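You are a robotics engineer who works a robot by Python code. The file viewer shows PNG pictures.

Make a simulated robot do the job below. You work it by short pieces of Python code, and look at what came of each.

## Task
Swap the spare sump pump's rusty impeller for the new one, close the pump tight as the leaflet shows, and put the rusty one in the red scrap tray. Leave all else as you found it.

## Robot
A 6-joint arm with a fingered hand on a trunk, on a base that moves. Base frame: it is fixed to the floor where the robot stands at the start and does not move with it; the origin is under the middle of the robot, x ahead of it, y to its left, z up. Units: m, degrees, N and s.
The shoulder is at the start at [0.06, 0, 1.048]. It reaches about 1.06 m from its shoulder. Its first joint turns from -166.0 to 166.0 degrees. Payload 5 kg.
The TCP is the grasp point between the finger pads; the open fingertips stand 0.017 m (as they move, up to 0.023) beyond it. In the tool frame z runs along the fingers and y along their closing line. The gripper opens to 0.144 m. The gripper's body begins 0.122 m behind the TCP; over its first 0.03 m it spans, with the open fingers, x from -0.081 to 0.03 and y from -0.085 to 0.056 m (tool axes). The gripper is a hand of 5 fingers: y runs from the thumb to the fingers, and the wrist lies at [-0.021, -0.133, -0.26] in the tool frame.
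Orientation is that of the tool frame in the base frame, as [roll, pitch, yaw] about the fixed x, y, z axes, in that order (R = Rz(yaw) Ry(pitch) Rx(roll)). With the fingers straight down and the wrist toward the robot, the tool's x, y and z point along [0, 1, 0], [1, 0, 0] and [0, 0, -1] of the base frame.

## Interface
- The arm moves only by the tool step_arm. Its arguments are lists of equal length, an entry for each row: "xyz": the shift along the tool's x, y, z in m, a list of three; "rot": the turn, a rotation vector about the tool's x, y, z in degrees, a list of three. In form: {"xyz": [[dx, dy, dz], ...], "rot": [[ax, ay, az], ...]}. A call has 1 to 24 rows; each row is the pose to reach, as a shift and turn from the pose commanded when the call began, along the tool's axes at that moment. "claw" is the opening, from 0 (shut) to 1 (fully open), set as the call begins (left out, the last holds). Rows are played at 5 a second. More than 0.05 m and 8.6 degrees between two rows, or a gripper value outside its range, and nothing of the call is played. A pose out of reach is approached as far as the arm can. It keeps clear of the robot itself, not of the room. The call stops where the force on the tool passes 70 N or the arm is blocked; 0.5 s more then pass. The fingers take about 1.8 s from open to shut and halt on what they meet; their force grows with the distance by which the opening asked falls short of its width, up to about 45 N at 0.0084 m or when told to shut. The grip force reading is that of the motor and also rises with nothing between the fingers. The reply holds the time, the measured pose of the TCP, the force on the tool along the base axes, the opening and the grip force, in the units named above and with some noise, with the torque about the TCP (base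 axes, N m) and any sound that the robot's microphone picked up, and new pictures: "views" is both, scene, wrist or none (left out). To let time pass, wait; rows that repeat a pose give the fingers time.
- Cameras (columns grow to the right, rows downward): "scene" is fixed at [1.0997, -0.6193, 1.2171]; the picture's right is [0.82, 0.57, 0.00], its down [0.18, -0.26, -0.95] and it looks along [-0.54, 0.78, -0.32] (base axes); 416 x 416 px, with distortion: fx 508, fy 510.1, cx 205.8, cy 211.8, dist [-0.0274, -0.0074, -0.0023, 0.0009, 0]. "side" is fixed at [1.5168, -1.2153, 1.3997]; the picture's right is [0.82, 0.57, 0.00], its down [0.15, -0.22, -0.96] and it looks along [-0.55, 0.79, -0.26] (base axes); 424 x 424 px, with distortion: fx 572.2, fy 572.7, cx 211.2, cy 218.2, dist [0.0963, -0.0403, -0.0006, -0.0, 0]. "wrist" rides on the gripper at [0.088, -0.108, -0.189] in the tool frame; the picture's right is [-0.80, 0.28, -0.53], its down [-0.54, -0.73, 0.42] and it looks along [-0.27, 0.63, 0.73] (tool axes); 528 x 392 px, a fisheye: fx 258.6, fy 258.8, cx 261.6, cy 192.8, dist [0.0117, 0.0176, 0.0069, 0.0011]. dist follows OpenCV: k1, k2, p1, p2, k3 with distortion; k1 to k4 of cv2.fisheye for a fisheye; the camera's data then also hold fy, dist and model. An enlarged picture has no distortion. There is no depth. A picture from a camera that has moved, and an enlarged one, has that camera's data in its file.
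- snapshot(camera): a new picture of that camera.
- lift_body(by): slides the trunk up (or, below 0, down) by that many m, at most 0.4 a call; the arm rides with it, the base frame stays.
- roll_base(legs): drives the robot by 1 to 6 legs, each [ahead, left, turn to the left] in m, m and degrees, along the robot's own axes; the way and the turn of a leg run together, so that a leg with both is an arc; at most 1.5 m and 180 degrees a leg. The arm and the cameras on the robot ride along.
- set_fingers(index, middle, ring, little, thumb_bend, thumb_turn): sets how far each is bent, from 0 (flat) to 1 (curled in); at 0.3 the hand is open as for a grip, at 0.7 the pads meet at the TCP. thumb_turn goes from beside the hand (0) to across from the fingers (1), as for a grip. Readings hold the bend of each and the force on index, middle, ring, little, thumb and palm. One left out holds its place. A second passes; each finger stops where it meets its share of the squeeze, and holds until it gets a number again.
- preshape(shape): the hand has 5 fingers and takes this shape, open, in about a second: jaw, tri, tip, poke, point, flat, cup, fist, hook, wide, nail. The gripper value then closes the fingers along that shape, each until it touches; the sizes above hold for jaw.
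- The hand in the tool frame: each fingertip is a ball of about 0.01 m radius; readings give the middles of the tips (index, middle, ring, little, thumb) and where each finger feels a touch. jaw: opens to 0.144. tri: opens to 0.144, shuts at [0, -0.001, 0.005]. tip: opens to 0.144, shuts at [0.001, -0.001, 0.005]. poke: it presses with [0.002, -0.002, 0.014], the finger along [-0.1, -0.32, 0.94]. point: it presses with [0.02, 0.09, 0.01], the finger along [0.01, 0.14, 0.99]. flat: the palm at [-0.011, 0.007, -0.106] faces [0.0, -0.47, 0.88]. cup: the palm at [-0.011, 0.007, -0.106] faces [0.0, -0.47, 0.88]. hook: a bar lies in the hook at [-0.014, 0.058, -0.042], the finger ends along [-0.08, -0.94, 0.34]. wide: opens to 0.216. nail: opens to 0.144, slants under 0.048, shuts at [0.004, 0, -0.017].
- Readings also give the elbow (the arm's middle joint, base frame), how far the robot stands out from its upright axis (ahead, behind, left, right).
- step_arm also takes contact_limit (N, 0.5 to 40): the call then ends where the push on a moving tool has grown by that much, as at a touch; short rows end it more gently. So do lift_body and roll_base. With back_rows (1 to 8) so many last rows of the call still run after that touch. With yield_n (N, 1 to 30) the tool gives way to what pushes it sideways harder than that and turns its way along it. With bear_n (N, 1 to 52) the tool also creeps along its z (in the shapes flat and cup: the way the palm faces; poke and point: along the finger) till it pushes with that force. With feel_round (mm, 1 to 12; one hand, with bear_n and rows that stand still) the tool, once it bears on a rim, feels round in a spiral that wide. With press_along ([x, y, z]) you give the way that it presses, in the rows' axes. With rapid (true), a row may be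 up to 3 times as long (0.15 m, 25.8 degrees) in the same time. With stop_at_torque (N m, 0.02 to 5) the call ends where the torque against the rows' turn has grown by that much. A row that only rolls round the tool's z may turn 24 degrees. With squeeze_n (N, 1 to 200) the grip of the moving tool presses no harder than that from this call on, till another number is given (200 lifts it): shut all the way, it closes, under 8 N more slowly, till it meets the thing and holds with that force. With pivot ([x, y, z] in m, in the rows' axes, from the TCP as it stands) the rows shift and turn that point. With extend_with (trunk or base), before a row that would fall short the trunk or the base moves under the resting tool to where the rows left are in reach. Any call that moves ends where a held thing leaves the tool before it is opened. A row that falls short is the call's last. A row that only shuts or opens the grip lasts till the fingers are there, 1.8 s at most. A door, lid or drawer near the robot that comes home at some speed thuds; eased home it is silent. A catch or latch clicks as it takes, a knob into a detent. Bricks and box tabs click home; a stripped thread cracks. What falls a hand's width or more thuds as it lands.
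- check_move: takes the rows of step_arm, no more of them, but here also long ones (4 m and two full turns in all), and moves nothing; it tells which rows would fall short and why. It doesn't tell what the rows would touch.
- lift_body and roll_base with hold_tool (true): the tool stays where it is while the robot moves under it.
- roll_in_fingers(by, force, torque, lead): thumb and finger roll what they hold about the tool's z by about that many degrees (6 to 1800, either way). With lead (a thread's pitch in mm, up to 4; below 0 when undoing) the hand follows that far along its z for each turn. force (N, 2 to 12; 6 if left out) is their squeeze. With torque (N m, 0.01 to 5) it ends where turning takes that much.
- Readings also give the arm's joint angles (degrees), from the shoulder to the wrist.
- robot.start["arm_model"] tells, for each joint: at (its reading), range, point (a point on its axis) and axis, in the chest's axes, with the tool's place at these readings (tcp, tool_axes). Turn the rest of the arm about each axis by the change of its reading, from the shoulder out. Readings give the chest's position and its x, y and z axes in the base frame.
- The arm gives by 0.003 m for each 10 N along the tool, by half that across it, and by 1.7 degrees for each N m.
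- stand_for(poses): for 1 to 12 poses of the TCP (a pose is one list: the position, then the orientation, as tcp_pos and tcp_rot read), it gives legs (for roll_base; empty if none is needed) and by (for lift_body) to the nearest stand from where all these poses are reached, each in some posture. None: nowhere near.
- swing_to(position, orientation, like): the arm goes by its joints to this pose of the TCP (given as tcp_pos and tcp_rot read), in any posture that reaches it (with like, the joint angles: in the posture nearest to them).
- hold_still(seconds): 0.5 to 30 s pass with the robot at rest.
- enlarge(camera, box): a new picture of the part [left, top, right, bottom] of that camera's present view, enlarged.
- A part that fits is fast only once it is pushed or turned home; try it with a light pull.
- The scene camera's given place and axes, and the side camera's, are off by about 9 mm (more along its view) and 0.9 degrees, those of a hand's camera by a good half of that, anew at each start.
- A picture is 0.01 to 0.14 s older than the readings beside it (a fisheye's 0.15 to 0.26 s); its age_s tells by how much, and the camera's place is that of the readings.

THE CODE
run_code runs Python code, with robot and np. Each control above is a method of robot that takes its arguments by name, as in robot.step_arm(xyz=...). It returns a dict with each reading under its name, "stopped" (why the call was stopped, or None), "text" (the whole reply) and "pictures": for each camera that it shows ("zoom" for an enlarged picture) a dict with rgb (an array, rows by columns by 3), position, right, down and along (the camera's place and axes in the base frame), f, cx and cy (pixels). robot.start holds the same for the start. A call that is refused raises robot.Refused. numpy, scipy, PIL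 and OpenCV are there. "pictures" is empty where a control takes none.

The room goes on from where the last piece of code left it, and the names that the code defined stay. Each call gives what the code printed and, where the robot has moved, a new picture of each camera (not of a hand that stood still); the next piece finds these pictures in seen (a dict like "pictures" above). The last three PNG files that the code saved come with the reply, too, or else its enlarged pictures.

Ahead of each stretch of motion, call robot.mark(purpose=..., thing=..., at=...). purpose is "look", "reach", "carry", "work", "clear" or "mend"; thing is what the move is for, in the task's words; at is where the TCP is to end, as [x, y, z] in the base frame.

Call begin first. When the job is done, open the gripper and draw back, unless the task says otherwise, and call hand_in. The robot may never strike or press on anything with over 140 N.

Request:
begin()

```text
The code runs in /workdir/runs/start0.
t: 0.0
tcp_pos: [0.4712, -0.22, 1.1394]
tcp_rot: [179.9, 0.0, 90.0]
force: [-0.8, 0.3, -0.1]
torque: [-0.02, 0.02, 0.01]
grip_width: 0.1438
finger_force: 0.1
shape: jaw
bend: [0.3, 0.3, 0.3, 0.3, 0.3, 0.97]
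finger forces: [0.0, 0.0, 0.1, 0.1, 0.1, 0.1]
fingertips: [[0.0093, 0.0813, 0.0043], [-0.0161, 0.082, 0.0057], [-0.0393, 0.0834, -0.0004], [-0.0607, 0.0804, -0.0265], [0.0004, -0.0828, 0.0028]]
joint angles: [40.9, -13.6, 0.0, 109.2, 9.0, 68.1, -68.9]
elbow: [0.027, 0.0294, 1.4028]
trunk travel left (down, up): [-0.457, 0.133]
robot x, y, heading: [0.0001, 0.0023, -0.1]
stands out: [0.579, 0.319, 0.319, 0.319]
chest position: [0.0004, -0.0004, 1.047]
chest axes: [[1.0, 0.0, -0.0003], [0.0, 1.0, 0.0001], [0.0003, -0.0001, 1.0]]
at 0 s; pictures: scene, wrist, side
```

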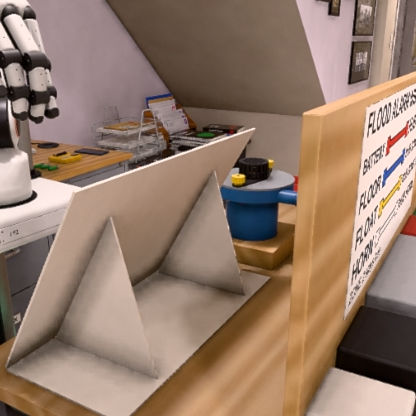

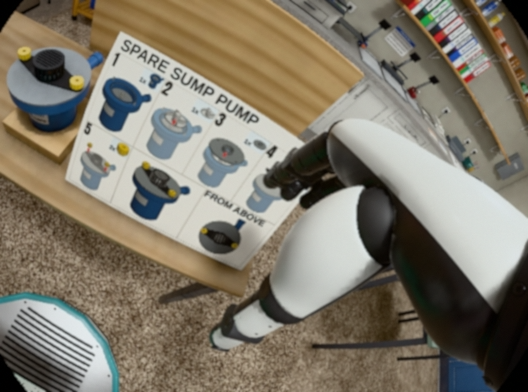

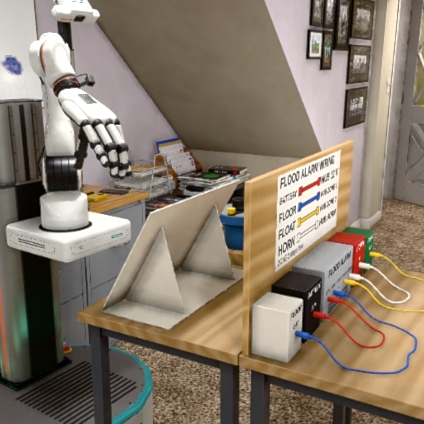

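```python
import numpy as np, cv2, json
from PIL import Image
print(robot.start.keys())
print(robot.start['arm_model'])
for k,p in robot.start['pictures'].items():
    print(k,{a:b for a,b in p.items() if a!='rgb'})
a=robot.enlarge(camera='wrist',box=[60,20,310,270])
print({k:v for k,v in a['pictures']['zoom'].items() if k!='rgb'}, a['pictures']['zoom']['rgb'].shape)
b=robot.enlarge(camera='wrist',box=[0,30,130,160])
c=robot.enlarge(camera='scene',box=[200,140,320,280])
```

```text
dict_keys(['stopped', 'text', 't', 'tcp_pos', 'tcp_rot', 'force', 'torque', 'grip_width', 'finger_force', 'shape', 'bend', 'finger forces', 'fingertips', 'joint angles', 'elbow', 'trunk travel left (down, up)', 'robot x, y, heading', 'stands out', 'chest position', 'chest axes', 'pictures', 'arm_model'])
{'at': [40.93, -13.6, 0.0, 109.16, 8.99, 68.08, -68.88], 'range': [[-164.0, 164.0], [-84.0, 118.0], [0.0, 0.0], [2.0, 147.0], [-164.0, 164.0], [-164.0, 164.0], [-172.0, 172.0]], 'point': [[0.0597, 0.0, -0.1714], [0.0597, 0.0001, 0.0003], [0.0408, 0.0164, 0.1034], [0.0255, 0.0297, 0.3533], [0.127, -0.0584, 0.3795], [0.3368, -0.2403, 0.3526], [0.379, -0.2404, 0.2967]], 'axis': [[0.0003, -0.0001, -1.0], [0.6551, 0.7555, 0.0002], [0.0, 0.0, 0.0], [0.6551, 0.7555, 0.0002], [0.752, -0.6521, -0.0965], [0.9463, 0.3114, 0.0866], [0.6018, -0.0007, -0.7986]], 'slides': [False, False, False, False, False, False, False], 'tcp': [0.4702, -0.2192, 0.0924], 'tool_axes': [[0.0006, 1.0, -0.0004], [1.0, -0.0006, 0.0], [0.0, -0.0004, -1.0]]}
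scene {'position': array([ 1.0997, -0.6193,  1.2171]), 'right': array([0.8221, 0.5693, 0.    ]), 'down': array([ 0.1797, -0.2595, -0.9489]), 'along': array([-0.5402,  0.7801, -0.3157]), 'f': 508.0, 'cx': 205.8, 'cy': 211.8, 'fy': 510.1, 'dist': array([-0.0274, -0.0074, -0.0023,  0.0009,  0.    ]), 'model': 'radial', 'age_s': 0.11}
wrist {'position': array([ 0.3621, -0.1317,  1.3275]), 'right': array([ 0.284 , -0.796 ,  0.5344]), 'down': array([-0.7249, -0.5431, -0.4236]), 'along': array([ 0.6275, -0.2671, -0.7313]), 'f': 258.6, 'cx': 261.6, 'cy': 192.8, 'fy': 258.8, 'dist': array([0.0117, 0.0176, 0.0069, 0.0011]), 'model': 'fisheye', 'age_s': 0.22}
side {'position': array([ 1.5168, -1.2153,  1.3997]), 'right': array([0.8184, 0.5747, 0.    ]), 'down': array([ 0.1516, -0.2158, -0.9646]), 'along': array([-0.5543,  0.7894, -0.2637]), 'f': 572.2, 'cx': 211.2, 'cy': 218.2, 'fy': 572.7, 'dist': array([ 0.0963, -0.0403, -0.0006, -0.    ,  0.    ]), 'model': 'radial', 'age_s': 0.08}
{'position': array([ 0.3621, -0.1317,  1.3275]), 'right': array([ 0.284 , -0.796 ,  0.5344]), 'down': array([-0.7249, -0.5431, -0.4236]), 'along': array([ 0.6275, -0.2671, -0.7313]), 'f': 382.4, 'cx': 443.2, 'cy': 380.4, 'age_s': 0.22} (528, 528, 3)
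at 0 s; pictures: 002_zoom.png, 003_zoom.png, 004_zoom.png
```

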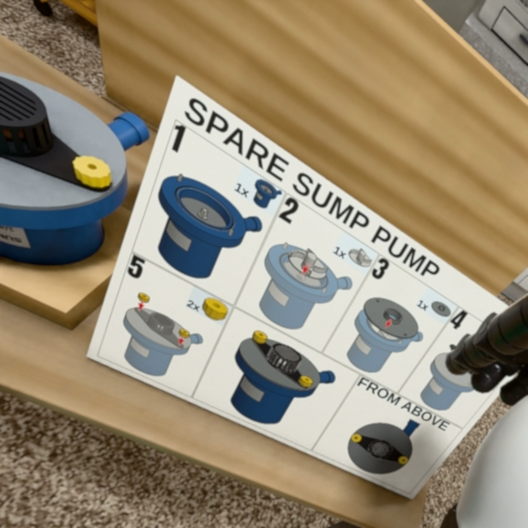

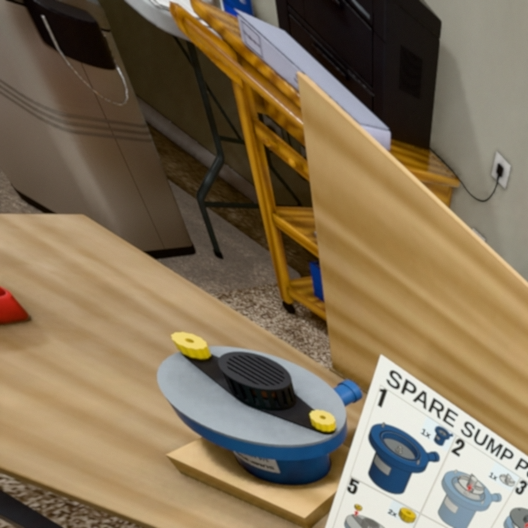

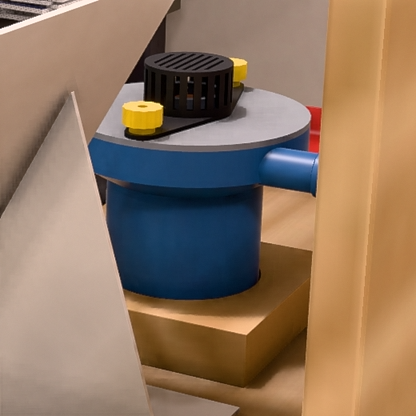

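```python
a=robot.enlarge(camera='wrist',box=[90,55,180,145])
b=robot.enlarge(camera='wrist',box=[140,85,230,175])
c=robot.enlarge(camera='wrist',box=[195,115,295,215])
```

```text
at 0 s; pictures: 005_zoom.png, 006_zoom.png, 007_zoom.png
```

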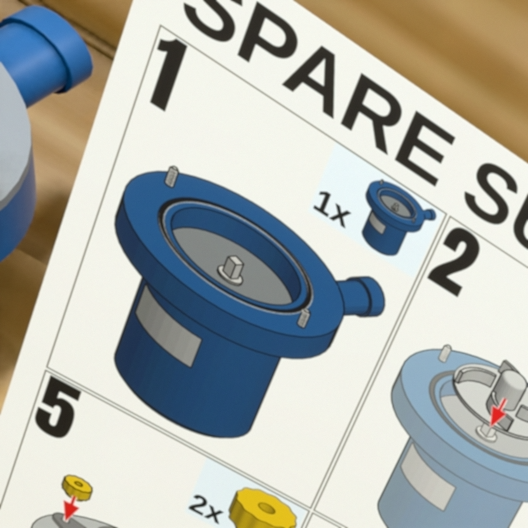

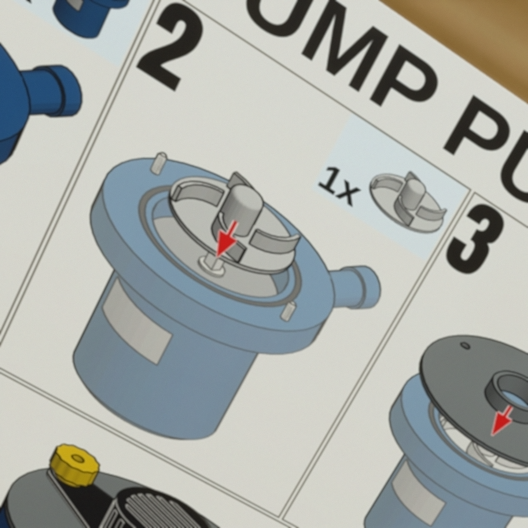

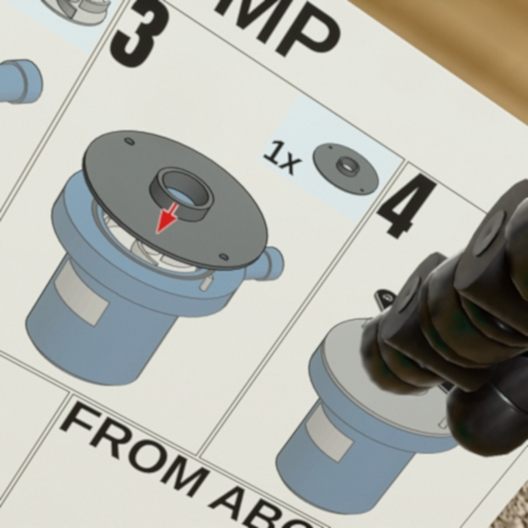

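```python
a=robot.enlarge(camera='wrist',box=[65,115,145,195])
b=robot.enlarge(camera='wrist',box=[115,145,195,225])
c=robot.enlarge(camera='wrist',box=[180,185,265,270])
```

```text
at 0 s; pictures: 008_zoom.png, 009_zoom.png, 010_zoom.png
```

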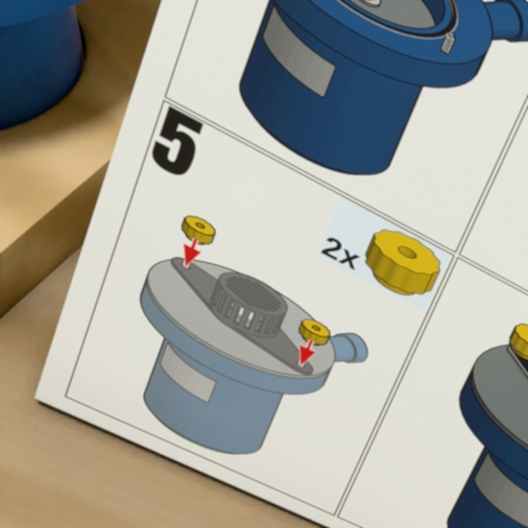

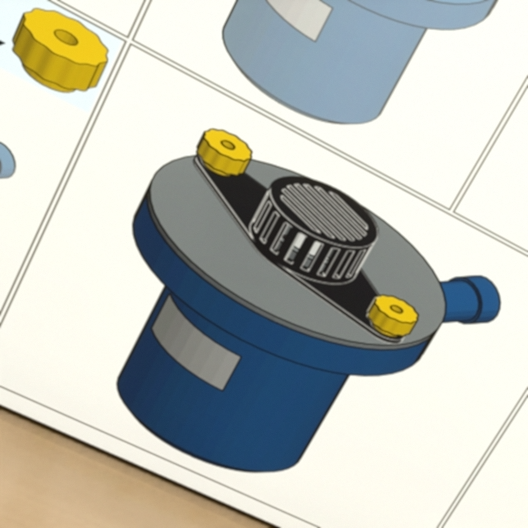

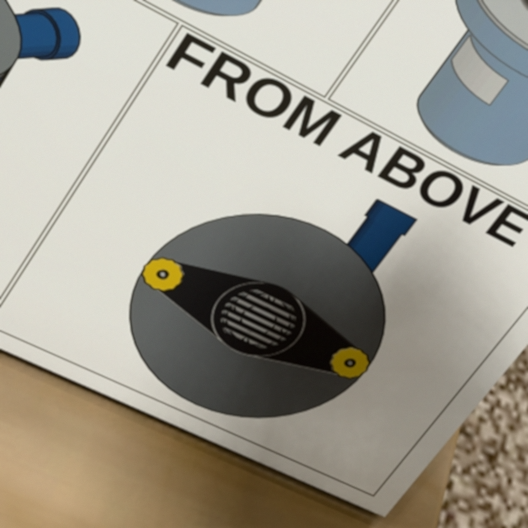

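```python
from scipy.spatial.transform import Rotation as Rot
from scipy.optimize import least_squares
np.set_printoptions(precision=4,suppress=True,linewidth=150)
def Rc(p): return np.array([p['right'],p['down'],p['along']],float).T
def K(p): return np.array([[p['f'],0,p['cx']],[0,p.get('fy',p['f']),p['cy']],[0,0,1.]])
def ray(p,u,v):
    m=p.get('model')
    pt=np.array([[[u,v]]],float)
    if m=='fisheye': xy=cv2.fisheye.undistortPoints(pt,K(p),np.array(p['dist'],float))[0,0]
    elif m=='radial': xy=cv2.undistortPoints(pt,K(p),np.array(p['dist'],float))[0,0]
    else: xy=np.array([(u-p['cx'])/p['f'],(v-p['cy'])/p.get('fy',p['f'])])
    d=Rc(p)@np.array([xy[0],xy[1],1.]); return np.array(p['position'],float),d/np.linalg.norm(d)
def proj(p,X):
    X=np.atleast_2d(np.array(X,float)); c=(X-np.array(p['position']))@Rc(p)
    m=p.get('model')
    if m=='fisheye':
        r=np.hypot(c[:,0],c[:,1]); th=np.arctan2(r,c[:,2]); k=p['dist']
        td=th*(1+k[0]*th**2+k[1]*th**4+k[2]*th**6+k[3]*th**8)
        return np.c_[p['f']*td*c[:,0]/r+p['cx'],p['fy']*td*c[:,1]/r+p['cy']]
    if m=='radial':
        return cv2.projectPoints(c,np.zeros(3),np.zeros(3),K(p),np.array(p['dist'],float))[0][:,0]
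    return np.c_[p['f']*c[:,0]/c[:,2]+p['cx'],p.get('fy',p['f'])*c[:,1]/c[:,2]+p['cy']]
def tri(obs):
    A=np.zeros((3,3));b=np.zeros(3);rs=[]
    for p,u,v in obs:
        o,d=ray(p,u,v);M=np.eye(3)-np.outer(d,d);A+=M;b+=M@o;rs.append((o,M))
    X=np.linalg.solve(A,b)
    return X,[round(float(np.linalg.norm(M@(X-o))),4) for o,M in rs]
def onz(p,u,v,z):
    o,d=ray(p,u,v);return o+d*(z-o[2])/d[2]
def zoom(cam,box): return robot.enlarge(camera=cam,box=[int(round(x)) for x in box])['pictures']['zoom']
S0=robot.start['pictures']
zs=zoom('scene',[215,145,295,225])
zw=zoom('wrist',[10,35,100,125])
zd=zoom('side',[205,190,275,260])
```

```text
at 0 s; pictures: 011_zoom.png, 012_zoom.png, 013_zoom.png
```

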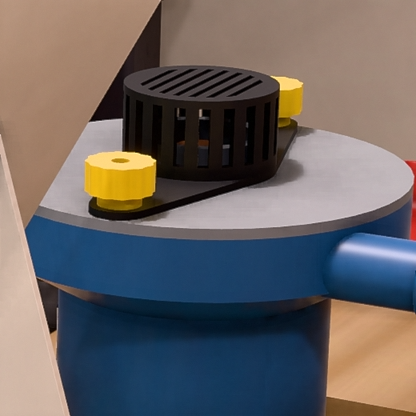

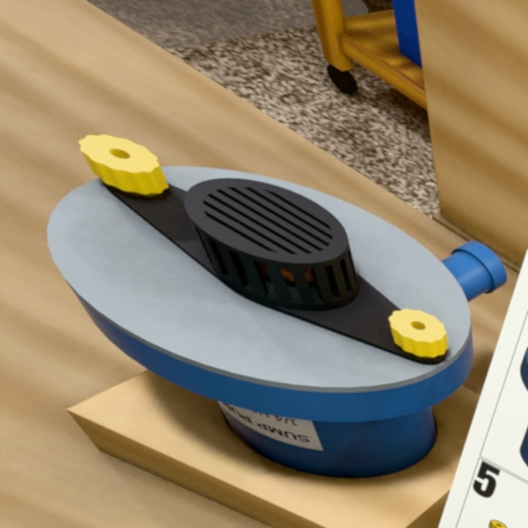

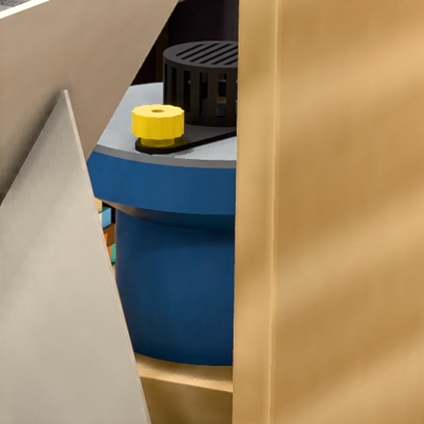

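```python
print('near nut',tri([(zs,120,160),(zw,418,325),(zd,158,109.5)]))
print('near nut',tri([(zs,120,160),(zw,418,325)]))
print('far nut',tri([(zs,275,81),(zw,121,153)]))
print('strainer',tri([(zs,201,83),(zw,266,222)]))
W=S0['wrist'];Sc=S0['scene'];Sd=S0['side']
print('leaflet TL',tri([(W,121,31),(Sc,255,128),(Sd,243,181)]))
print('leaflet BR',tri([(W,240,270),(Sc,6,366),(Sd,103,309)]))
print('table corner',tri([(W,246,292),(Sd,78,313)]))
def save(img,name,s=1):
    im=Image.fromarray(np.asarray(img).astype(np.uint8))
    if s!=1: im=im.resize((int(im.width*s),int(im.height*s)),Image.LANCZOS)
    im.save(name)
save(W['rgb'],'w.png',2);save(Sd['rgb'],'d.png',2);save(Sc['rgb'],'s.png',2)
```

```text
near nut (array([0.6366, 0.1415, 0.9863]), [0.0066, 0.0067, 0.0024])
near nut (array([0.6377, 0.1428, 0.9844]), [0.0064, 0.0064])
far nut (array([0.6246, 0.2811, 0.9842]), [0.0071, 0.0071])
strainer (array([0.6295, 0.2134, 0.9969]), [0.0068, 0.0068])
leaflet TL (array([0.6943, 0.1058, 1.0812]), [0.0046, 0.0038, 0.0018])
leaflet BR (array([ 0.5752, -0.3242,  0.829 ]), [0.0094, 0.0099, 0.0016])
table corner (array([ 0.5339, -0.3663,  0.8223]), [0.0005, 0.0005])
at 0 s; pictures: w.png, d.png, s.png
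```

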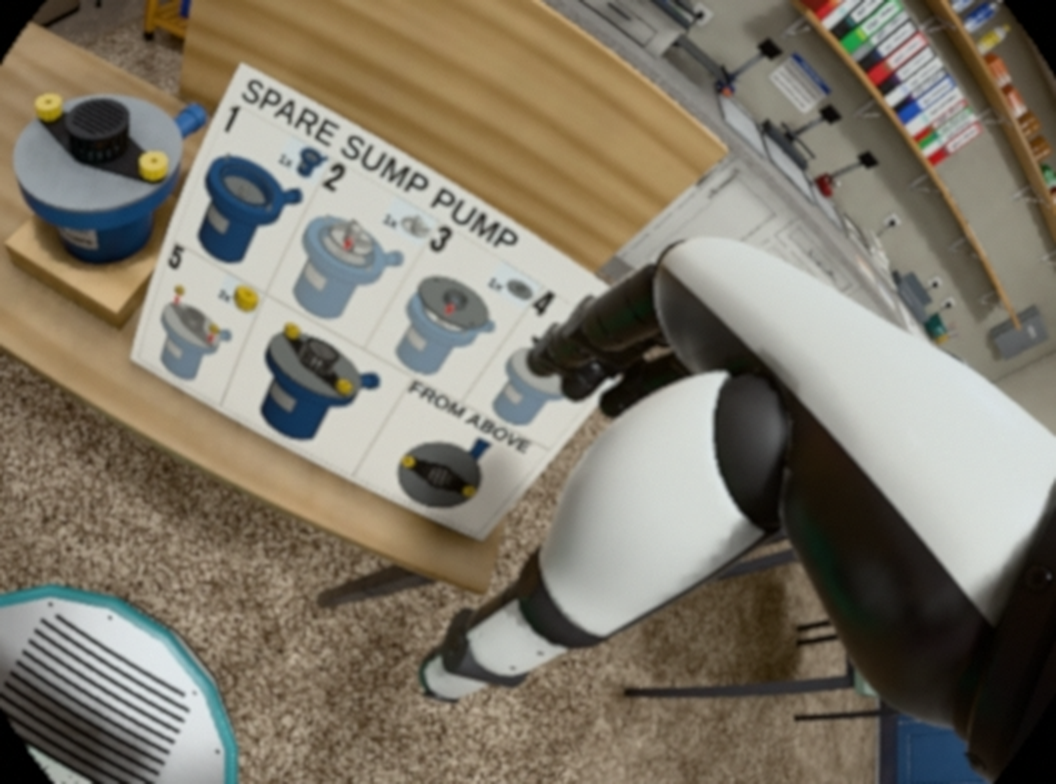

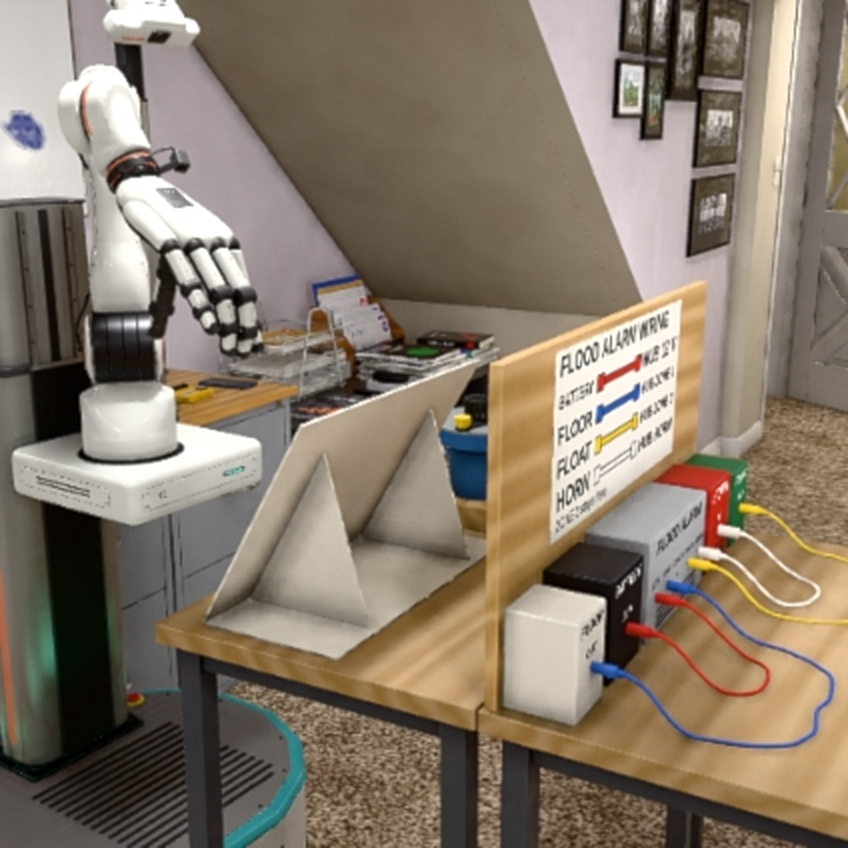

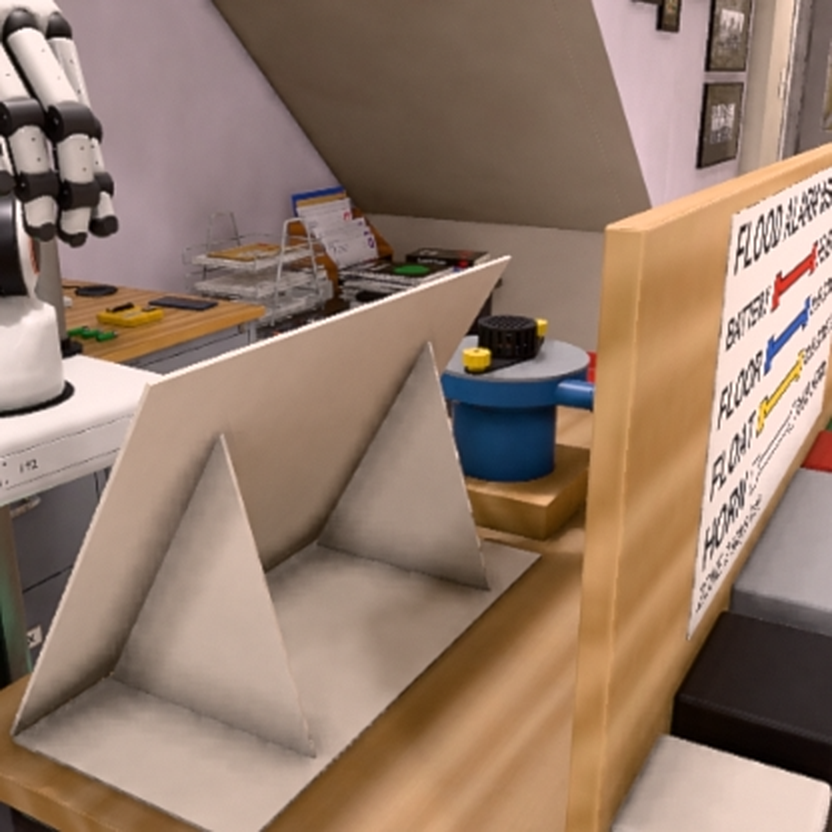

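```python
z1=zoom('wrist',[0,0,200,200])
z2=zoom('wrist',[0,20,90,110])
print({k:v for k,v in z1.items() if k!='rgb'});print({k:v for k,v in z2.items() if k!='rgb'})
```

```text
{'position': array([ 0.3621, -0.1317,  1.3275]), 'right': array([ 0.284 , -0.796 ,  0.5344]), 'down': array([-0.7249, -0.5431, -0.4236]), 'along': array([ 0.6275, -0.2671, -0.7313]), 'f': 241.6, 'cx': 517.9, 'cy': 517.9, 'age_s': 0.22}
{'position': array([ 0.3621, -0.1317,  1.3275]), 'right': array([ 0.284 , -0.796 ,  0.5344]), 'down': array([-0.7249, -0.5431, -0.4236]), 'along': array([ 0.6275, -0.2671, -0.7313]), 'f': 300.4, 'cx': 644.1, 'cy': 644.1, 'age_s': 0.22}
at 0 s; pictures: 014_zoom.png, 015_zoom.png
```

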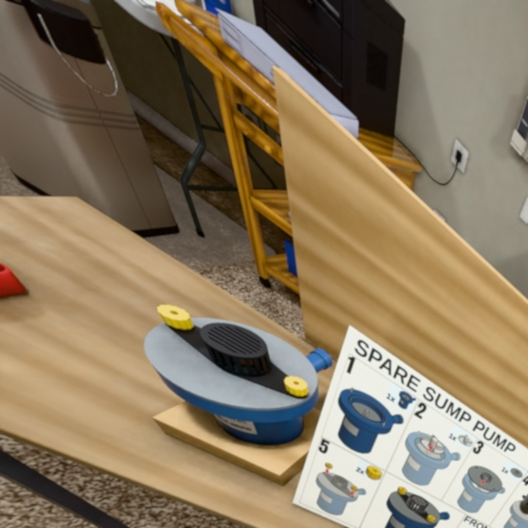

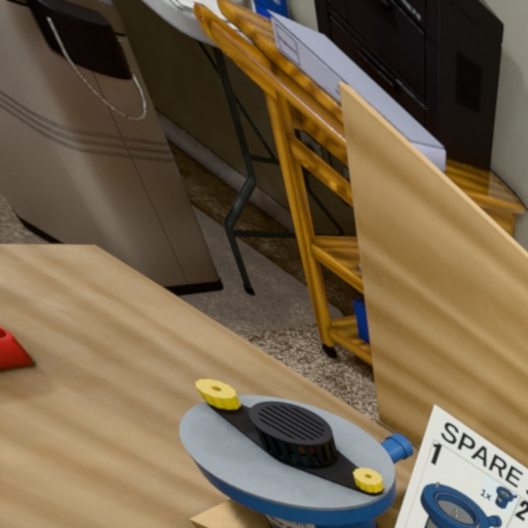

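```python
zt=0.825
for n,(u,v) in dict(tray=(27,293),tablefar=(78,197),part_bot=(306,338),front=(0,432),front2=(230,527),leafBL=(294,502)).items(): print(n,onz(z1,u,v,zt))
print('partition top',tri([(z1,275,67),(Sd,350,141)]), tri([(W,363,76),(Sd,246,181),(Sc,304,114)]))
am=robot.start['arm_model']
AT=np.array(am['at']);PT=np.array(am['point']);AX=np.array(am['axis']);RNG=np.array(am['range'])
T0=np.eye(4);T0[:3,:3]=np.array(am['tool_axes']).T;T0[:3,3]=am['tcp']
def fk(q,pts=False):
    T=np.eye(4);P=[]
    for i in range(7):
        P.append(T[:3,:3]@PT[i]+T[:3,3])
        if i==2: continue
        a=AX[i]/np.linalg.norm(AX[i]);R=Rot.from_rotvec(a*np.radians(q[i]-AT[i])).as_matrix()
        M=np.eye(4);M[:3,:3]=R;M[:3,3]=PT[i]-R@PT[i];T=T@M
    return (T@T0,np.array(P)) if pts else T@T0
def Rpsi(psi): return Rot.from_euler('xyz',[180,0,90+psi],degrees=True).as_matrix()
def ik(p,R,q0,chest=(0,0,1.047),head=0):
    Rb=Rot.from_euler('z',head,degrees=True).as_matrix()
    p=Rb.T@(np.array(p)-np.array(chest));R=Rb.T@R
    idx=[0,1,3,4,5,6]
    def f(x):
        q=np.zeros(7);q[idx]=x;T=fk(q)
        return np.r_[(T[:3,3]-p)*5,Rot.from_matrix(T[:3,:3]@R.T).as_rotvec()]
    s=least_squares(f,np.clip(np.array(q0)[idx],RNG[idx,0]+.01,RNG[idx,1]-.01),bounds=(RNG[idx,0],RNG[idx,1]))
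    q=np.zeros(7);q[idx]=s.x;return q,np.linalg.norm(s.fun)
def track(p0,psi0,p1,psi1,q,chest=(0,0,1.047),head=0,n=8):
    worst=0
    for t in np.linspace(0,1,n+1)[1:]:
        q,e=ik(np.array(p0)*(1-t)+np.array(p1)*t,Rpsi(psi0*(1-t)+psi1*t),q,chest,head);worst=max(worst,e)
    return q,worst
for ch in [(0,0,1.047),(0.1,0.4,1.047)]:
  p0=np.array([0.4712,-0.22,1.1394])+np.array(ch)-[0,0,1.047]
  q0,_=track(p0,0,[0.63,0.21,0.98],0,AT,ch)
  print(ch,q0)
  for sg in (1,-1):
    q=q0
    for psi in range(15,181,15):
        q,e=ik([0.63,0.21,0.98],Rpsi(sg*psi),q,ch)
        print(sg*psi,q.round(0),round(e,3))
        if e>0.05:break
```

```text
tray [0.6182 0.5237 0.825 ]
tablefar [0.8345 0.7061 0.825 ]
part_bot [0.8837 0.3429 0.825 ]
front [0.4426 0.3435 0.825 ]
front2 [0.4571 0.1083 0.825 ]
leafBL [0.5348 0.0806 0.825 ]
partition top (array([0.8966, 0.3561, 1.1776]), [0.0009, 0.0009]) (array([ 0.9644, -0.3149,  1.1785]), [0.0007, 0.0051, 0.0047])
(0, 0, 1.047) [-23.3284   8.7544   0.     108.1628 -36.5804  36.3414  33.441 ]
15 [-19.   8.   0. 109. -13.  30.   1.] 0.0
30 [-15.  10.   0. 107.  11.  33. -37.] 0.0
45 [-12.  13.   0. 103.  23.  43. -67.] 0.0
60 [ -9.  17.   0.  98.  25.  55. -88.] 0.0
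75 [  -8.   22.    0.   91.   22.   69. -105.] 0.0
90 [  -7.   27.    0.   83.   16.   83. -120.] 0.0
105 [  -8.   33.    0.   73.    8.   97. -135.] 0.0
120 [  -9.   40.    0.   64.   -2.  112. -151.] 0.0
135 [ -11.   46.    0.   53.  -15.  128. -169.] 0.0
150 [ -14.   43.    0.   56.  -19.  124. -172.] 0.169
-15 [-27.  11.   0. 105. -50.  48.  54.] 0.0
-30 [-30.  14.   0. 101. -58.  61.  66.] 0.0
-45 [-32.  19.   0.  95. -62.  75.  74.] 0.0
-60 [-33.  24.   0.  87. -65.  89.  79.] 0.0
-75 [-33.  30.   0.  78. -67. 103.  83.] 0.0
-90 [-32.  36.   0.  69. -71. 118.  85.] 0.0
-105 [-31.  43.   0.  59. -75. 134.  85.] 0.0
-120 [-29.  49.   0.  48. -84. 152.  82.] 0.0
-135 [-26.  51.   0.  44. -87. 164.  84.] 0.036
-150 [-24.  51.   0.  44. -79. 164.  98.] 0.079
(0.1, 0.4, 1.047) [ 32.0976  -3.2277   0.     121.9146  24.8973  39.2955 -66.9327]
15 [ 35.   1.   0. 117.  28.  51. -90.] 0.0
30 [  37.    6.    0.  112.   25.   64. -107.] 0.0
45 [  37.   11.    0.  105.   20.   77. -122.] 0.0
60 [  37.   17.    0.   98.   12.   89. -137.] 0.0
75 [  35.   22.    0.   91.    4.  100. -150.] 0.0
90 [  33.   26.    0.   85.   -6.  112. -165.] 0.0
105 [  29.   27.    0.   82.  -15.  116. -172.] 0.099
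-15 [ 28.  -6.   0. 125.  10.  30. -34.] 0.0
-30 [ 22.  -7.   0. 126. -18.  29.   9.] 0.0
-45 [ 17.  -6.   0. 125. -42.  37.  42.] 0.0
-60 [ 12.  -4.   0. 122. -54.  49.  61.] 0.0
-75 [  9.   0.   0. 118. -60.  63.  73.] 0.0
-90 [  7.   5.   0. 112. -63.  76.  81.] 0.0
-105 [  7.  10.   0. 106. -64.  88.  87.] 0.0
-120 [  7.  16.   0.  99. -65. 100.  92.] 0.0
-135 [  8.  21.   0.  92. -65. 111.  96.] 0.0
-150 [ 10.  25.   0.  85. -65. 122. 100.] 0.0
-165 [ 13.  29.   0.  79. -65. 131. 105.] 0.0
-180 [ 16.  33.   0.  75. -63. 139. 111.] 0.0
at 0 s; pictures: none, as the robot has not moved
```

```python
LOG=[];cur=dict(robot.start)
def upd(r):
    global cur
    if 'tcp_pos' in r: cur=r
    LOG.append({k:v for k,v in r.items() if k!='pictures'});return r
def pose(r=None):
    r=r or cur
    return np.array(r['tcp_pos'],float),Rot.from_euler('xyz',r['tcp_rot'],degrees=True).as_matrix()
def show(r,keys=('t','stopped','tcp_pos','tcp_rot','force','torque','grip_width','finger_force','finger forces')):
    print(' | '.join(f"{k}: {r.get(k)}" for k in keys))
def rows_for(wps,step=0.035,astep=6.5,ease=True,nmin=2,start=None):
    p0,R0=start or pose()
    P=[p0]+[np.array(w[0],float) for w in wps];Rs=[R0]+[w[1] for w in wps]
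    L=[max(np.linalg.norm(P[i+1]-P[i])/step,np.degrees(Rot.from_matrix(Rs[i].T@Rs[i+1]).magnitude())/astep,1e-6) for i in range(len(wps))]
    C=np.r_[0,np.cumsum(L)];tot=C[-1]
    n=int(min(24,max(nmin,np.ceil(tot+(1.5 if ease else 0)))))
    w=np.ones(n)
    if ease and n>=4: w[0]=.5;w[-1]=.35;w[-2]=.75
    s=np.cumsum(w)/w.sum()*tot
    xyz=[];rot=[]
    for x in s:
        i=min(len(L)-1,int(np.searchsorted(C,x-1e-9)-1));i=max(i,0);t=(x-C[i])/L[i]
        p=P[i]*(1-t)+P[i+1]*t;R=Rs[i]@Rot.from_rotvec(Rot.from_matrix(Rs[i].T@Rs[i+1]).as_rotvec()*t).as_matrix()
        xyz.append((R0.T@(p-p0)).round(5).tolist());rot.append(np.degrees(Rot.from_matrix(R0.T@R).as_rotvec()).round(3).tolist())
    return xyz,rot
def go(wps,step=0.035,astep=6.5,ease=True,nmin=2,**kw):
    xyz,rot=rows_for(wps,step,astep,ease,nmin)
    r=upd(robot.step_arm(xyz=xyz,rot=rot,**kw));show(r);return r
def chk(wps,**kw):
    xyz,rot=rows_for(wps,**kw);print(robot.check_move(xyz=xyz,rot=rot)['text'])
def snap(cam='wrist'):
    r=robot.snapshot(camera=cam);return r['pictures'][cam]
wp=[([0.50,0.12,1.15],Rpsi(35))]
chk(wp)
robot.mark(purpose='reach',thing='nuts on the pump',at=[0.50,0.12,1.15])
r=go(wp)
print(r['text'])
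```

```text
every row is in reach
fingertips at the last pose, as now bent (base frame): [[0.561, 0.174, 1.146], [0.576, 0.155, 1.145], [0.59, 0.136, 1.151], [0.6, 0.117, 1.177], [0.432, 0.073, 1.148]]
t: 3.5 | stopped: None | tcp_pos: [0.4996, 0.1213, 1.1491] | tcp_rot: [-179.9, 0.1, 125.1] | force: [0.4, -0.5, 0.5] | torque: [-0.03, 0.01, -0.02] | grip_width: 0.1438 | finger_force: 0.0 | finger forces: [0.0, 0.0, 0.0, 0.1, 0.1, 0.0]
t: 3.5
tcp_pos: [0.4996, 0.1213, 1.1491]
tcp_rot: [-179.9, 0.1, 125.1]
force: [0.4, -0.5, 0.5]
torque: [-0.03, 0.01, -0.02]
grip_width: 0.1438
finger_force: 0.0
shape: jaw
bend: [0.3, 0.3, 0.3, 0.3, 0.3, 0.97]
finger forces: [0.0, 0.0, 0.0, 0.1, 0.1, 0.0]
fingertips: [[0.0093, 0.0813, 0.0043], [-0.0161, 0.082, 0.0057], [-0.0393, 0.0834, -0.0004], [-0.0607, 0.0804, -0.0265], [0.0004, -0.0828, 0.0028]]
joint angles: [-4.6, -17.4, 0.0, 111.1, 3.9, 64.9, -55.6]
elbow: [-0.0083, -0.0057, 1.3981]
joints allow a turn about the tool's z of: [150.0, -90.0]
trunk travel left (down, up): [-0.457, 0.133]
robot x, y, heading: [0.0001, 0.0023, -0.1]
stands out: [0.614, 0.319, 0.319, 0.319]
chest position: [0.001, 0.0005, 1.0473]
chest axes: [[1.0, 0.0, -0.0003], [0.0, 1.0, -0.0005], [0.0003, 0.0005, 1.0]]
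at 4 s; pictures: scene, wrist, side
```

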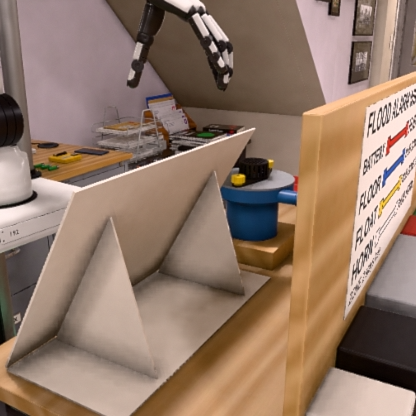

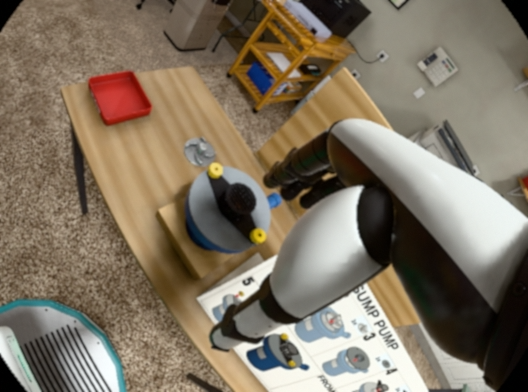

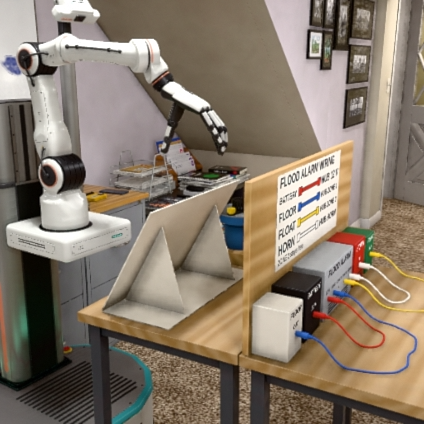

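```python
V1=dict(seen);V1r=cur
v1a=zoom('wrist',[175,155,285,265])
v1b=zoom('wrist',[168,120,233,185])
v1c=zoom('wrist',[50,50,330,330])
```

```text
at 4 s; pictures: 019_zoom.png, 020_zoom.png, 021_zoom.png
```

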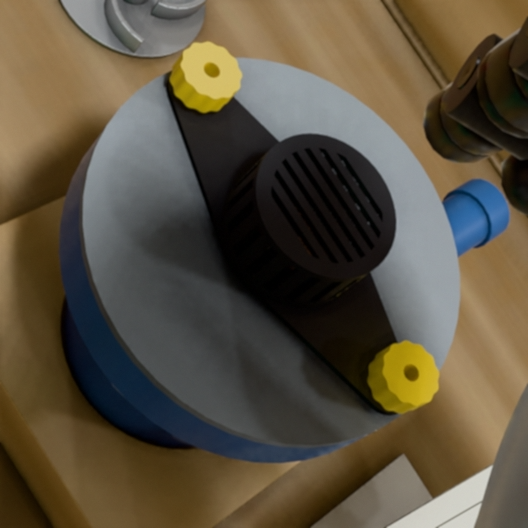

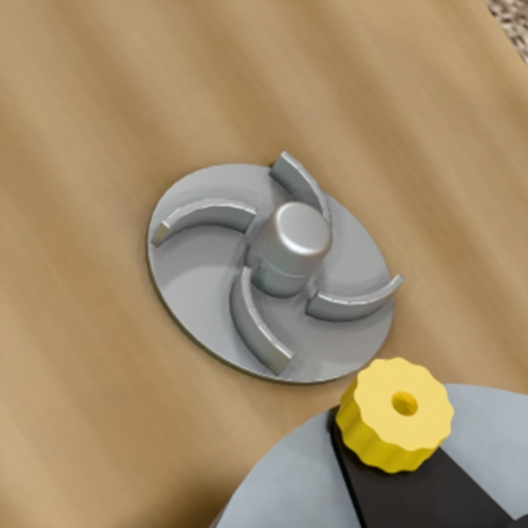

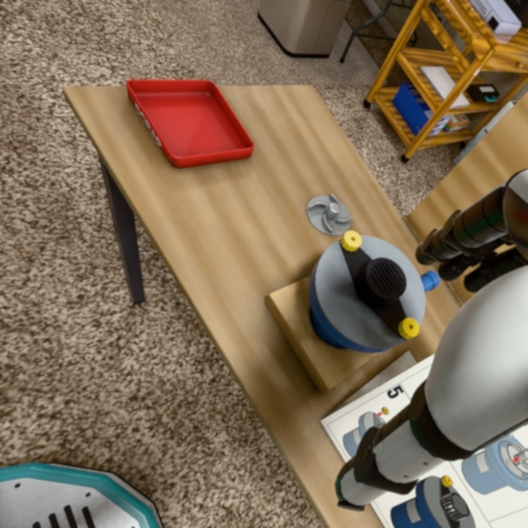

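```python
print('near',tri([(zw,418,325),(v1a,411,373)]))
print('far',tri([(zw,121,153),(v1a,212,70)]))
print('str',tri([(zw,266,222),(v1a,326,206)]))
print('tablefar',tri([(z1,78,197),(v1c,313,85)]))
print('leafBL',tri([(z1,294,502),(v1c,321,421)]))
print('block',tri([(zw,68,409),(v1c,266,296)]))
for n,(u,v) in dict(imp=(329,215),tray1=(177,167),tray2=(252,157),corner=(65,87),front=(330,527),blockb=(325,392)).items(): print(n,onz(v1c,u,v,0.825))
print(v1a['position'],v1a['f'])
zs1=zoom('scene',[115,0,245,130]); zd1=zoom('side',[140,60,240,160])
```

```text
near (array([0.6279, 0.1329, 0.988 ]), [0.0003, 0.0003])
far (array([0.6159, 0.2694, 0.9857]), [0.0003, 0.0003])
str (array([0.6194, 0.2007, 1.0014]), [0.0004, 0.0004])
tablefar (array([0.8461, 0.7248, 0.8148]), [0.0015, 0.0015])
leafBL (array([0.5329, 0.0799, 0.8263]), [0.0014, 0.0014])
block (array([0.5324, 0.2713, 0.8546]), [0.0032, 0.0032])
imp [0.7093 0.3898 0.825 ]
tray1 [0.5044 0.5204 0.825 ]
tray2 [0.6236 0.5303 0.825 ]
corner [0.4158 0.6682 0.825 ]
front [ 0.4846 -0.0371  0.825 ]
blockb [0.5549 0.1116 0.825 ]
[0.3602 0.1335 1.338 ] 1173.7
at 4 s; pictures: 022_zoom.png, 023_zoom.png
```

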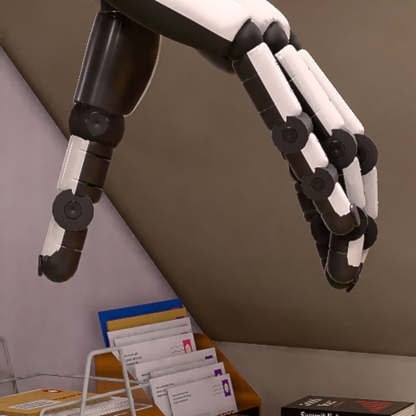

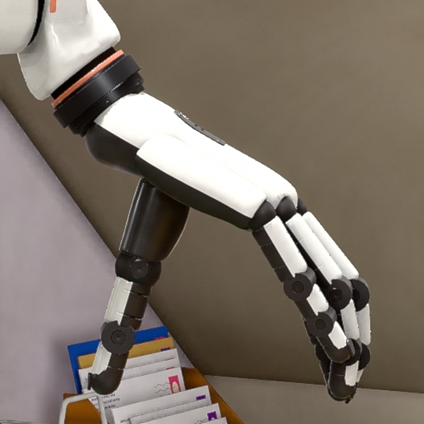

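```python
robot.mark(purpose='reach',thing='far yellow nut',at=[0.616,0.269,1.06])
r=upd(robot.preshape(shape='tip'));print(r['fingertips'],r['bend'],r['grip_width'])
r=go([([0.58,0.235,1.11],Rpsi(25)),([0.616,0.269,1.06],Rpsi(20))],claw=0.30)
print(r['fingertips'],r['bend'],r['grip_width'])
```

```text
[[0.0013, 0.076, 0.0067], [-0.0132, -0.005, -0.0602], [-0.0372, -0.0119, -0.075], [-0.0512, -0.0129, -0.0809], [0.0004, -0.0828, 0.0028]] [0.32, 0.9, 0.94, 0.93, 0.31, 0.97] 0.1402
t: 7.2 | stopped: None | tcp_pos: [0.6153, 0.2684, 1.0622] | tcp_rot: [-179.7, -0.4, 110.0] | force: [-0.4, 0.7, -0.2] | torque: [0.02, 0.01, 0.01] | grip_width: 0.0421 | finger_force: 0.0 | finger forces: [0.1, 0.0, 0.0, 0.1, 0.1, 0.1]
[[-0.0001, 0.0305, 0.0063], [-0.0124, -0.0049, -0.0665], [-0.0349, -0.0102, -0.0789], [-0.052, -0.0122, -0.0876], [0.0002, -0.0328, 0.0041]] [0.58, 0.93, 0.95, 0.96, 0.58, 1.0] 0.0421
at 7 s; pictures: scene, wrist, side
```

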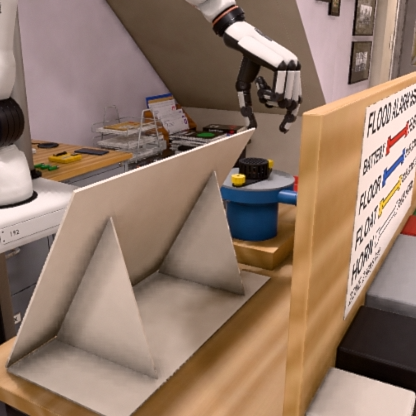

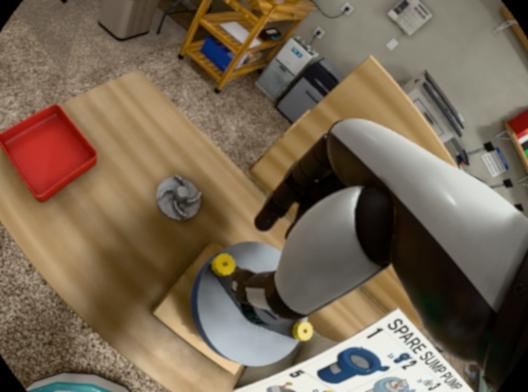

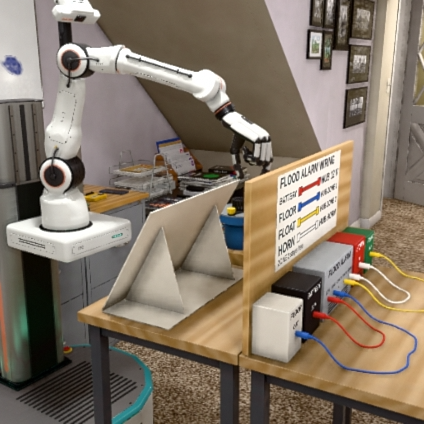

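```python
V2=dict(seen);V2r=cur
v2a=zoom('wrist',[190,225,325,360])
v2b=zoom('wrist',[145,165,212,232])
v2s=zoom('scene',[205,20,325,140])
v2n=zoom('wrist',[200,205,290,295])
print(cur['tcp_pos'],cur['tcp_rot'])
save(v2a['rgb'],'a.png',1.5);save(v2n['rgb'],'b.png',1.5);save(v2s['rgb'],'c.png',2)
```

```text
[0.6153, 0.2684, 1.0622] [-179.7, -0.4, 110.0]
at 7 s; pictures: a.png, b.png, c.png
```

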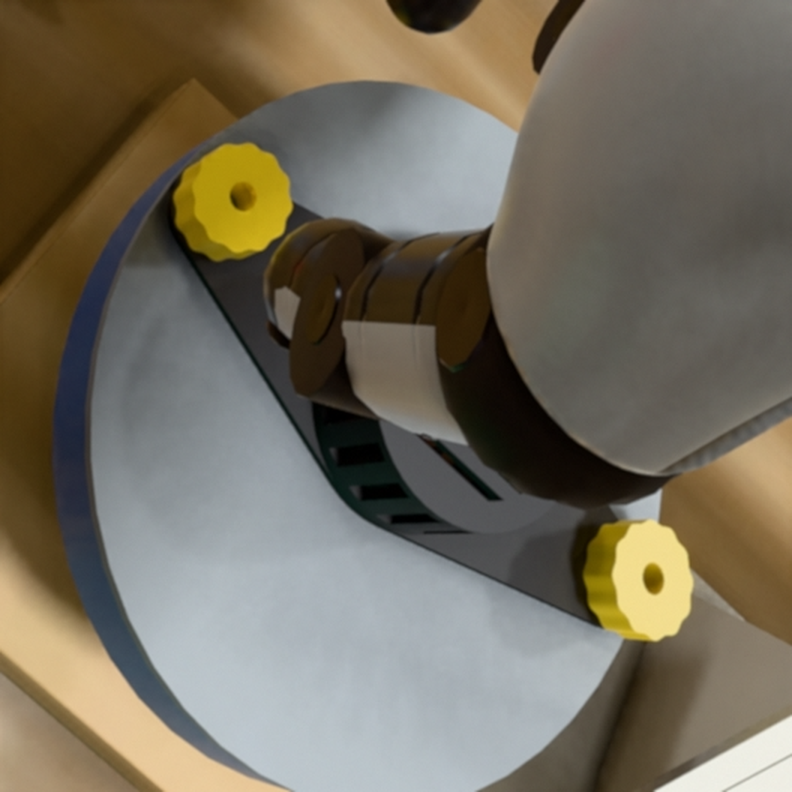

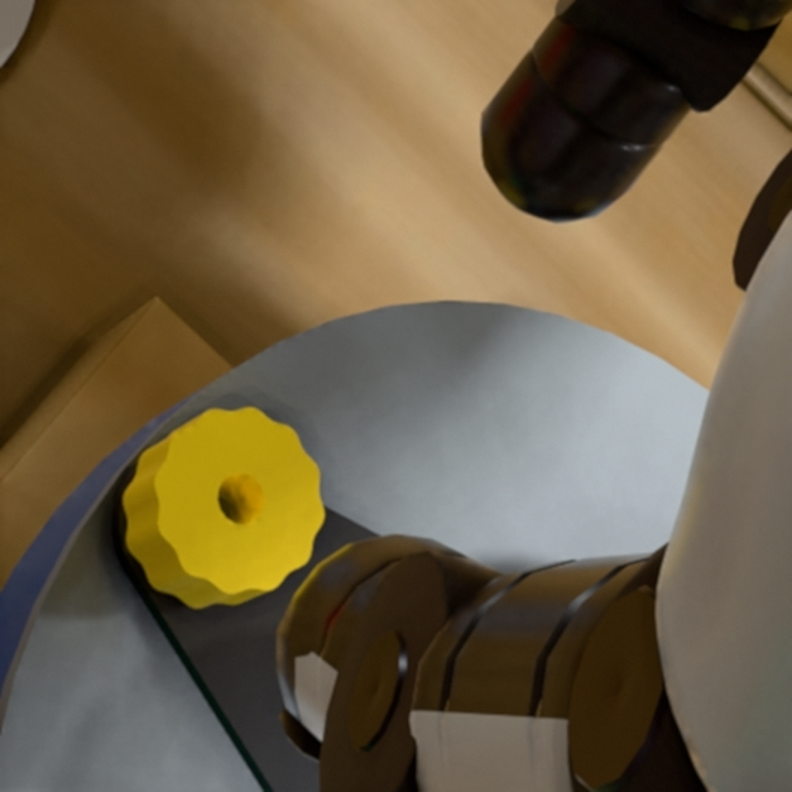

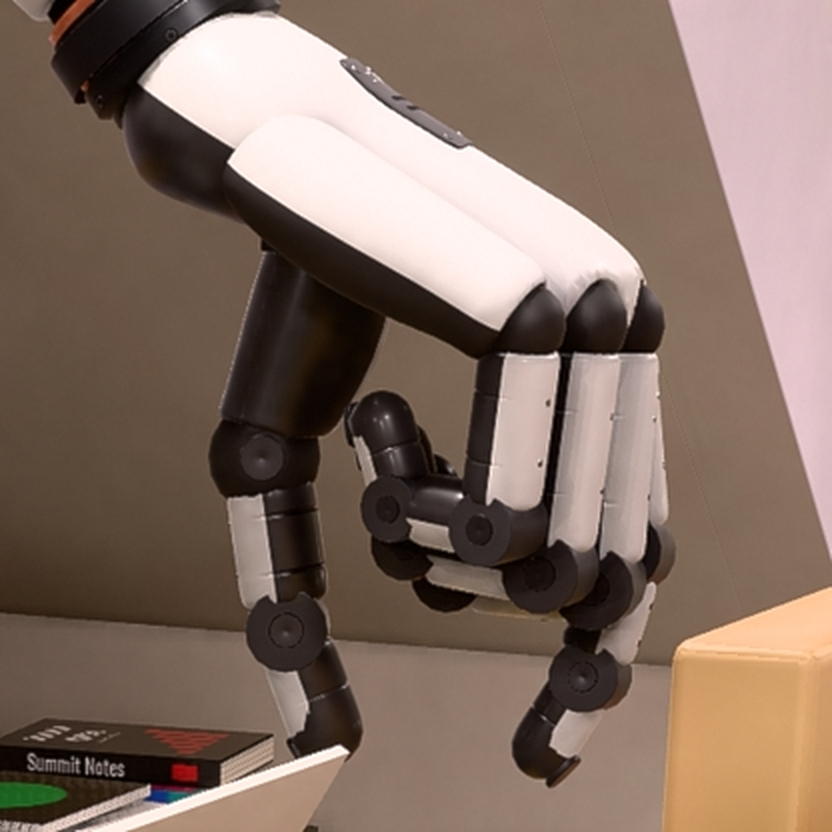

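```python
v2c=zoom('wrist',[340,270,460,390])
v2d=zoom('wrist',[0,50,160,210])
save(v2b['rgb'],'a.png',1.5);save(v2c['rgb'],'b.png',1.5);save(v2d['rgb'],'c.png',1.5)
```

```text
at 7 s; pictures: a.png, b.png, c.png
```

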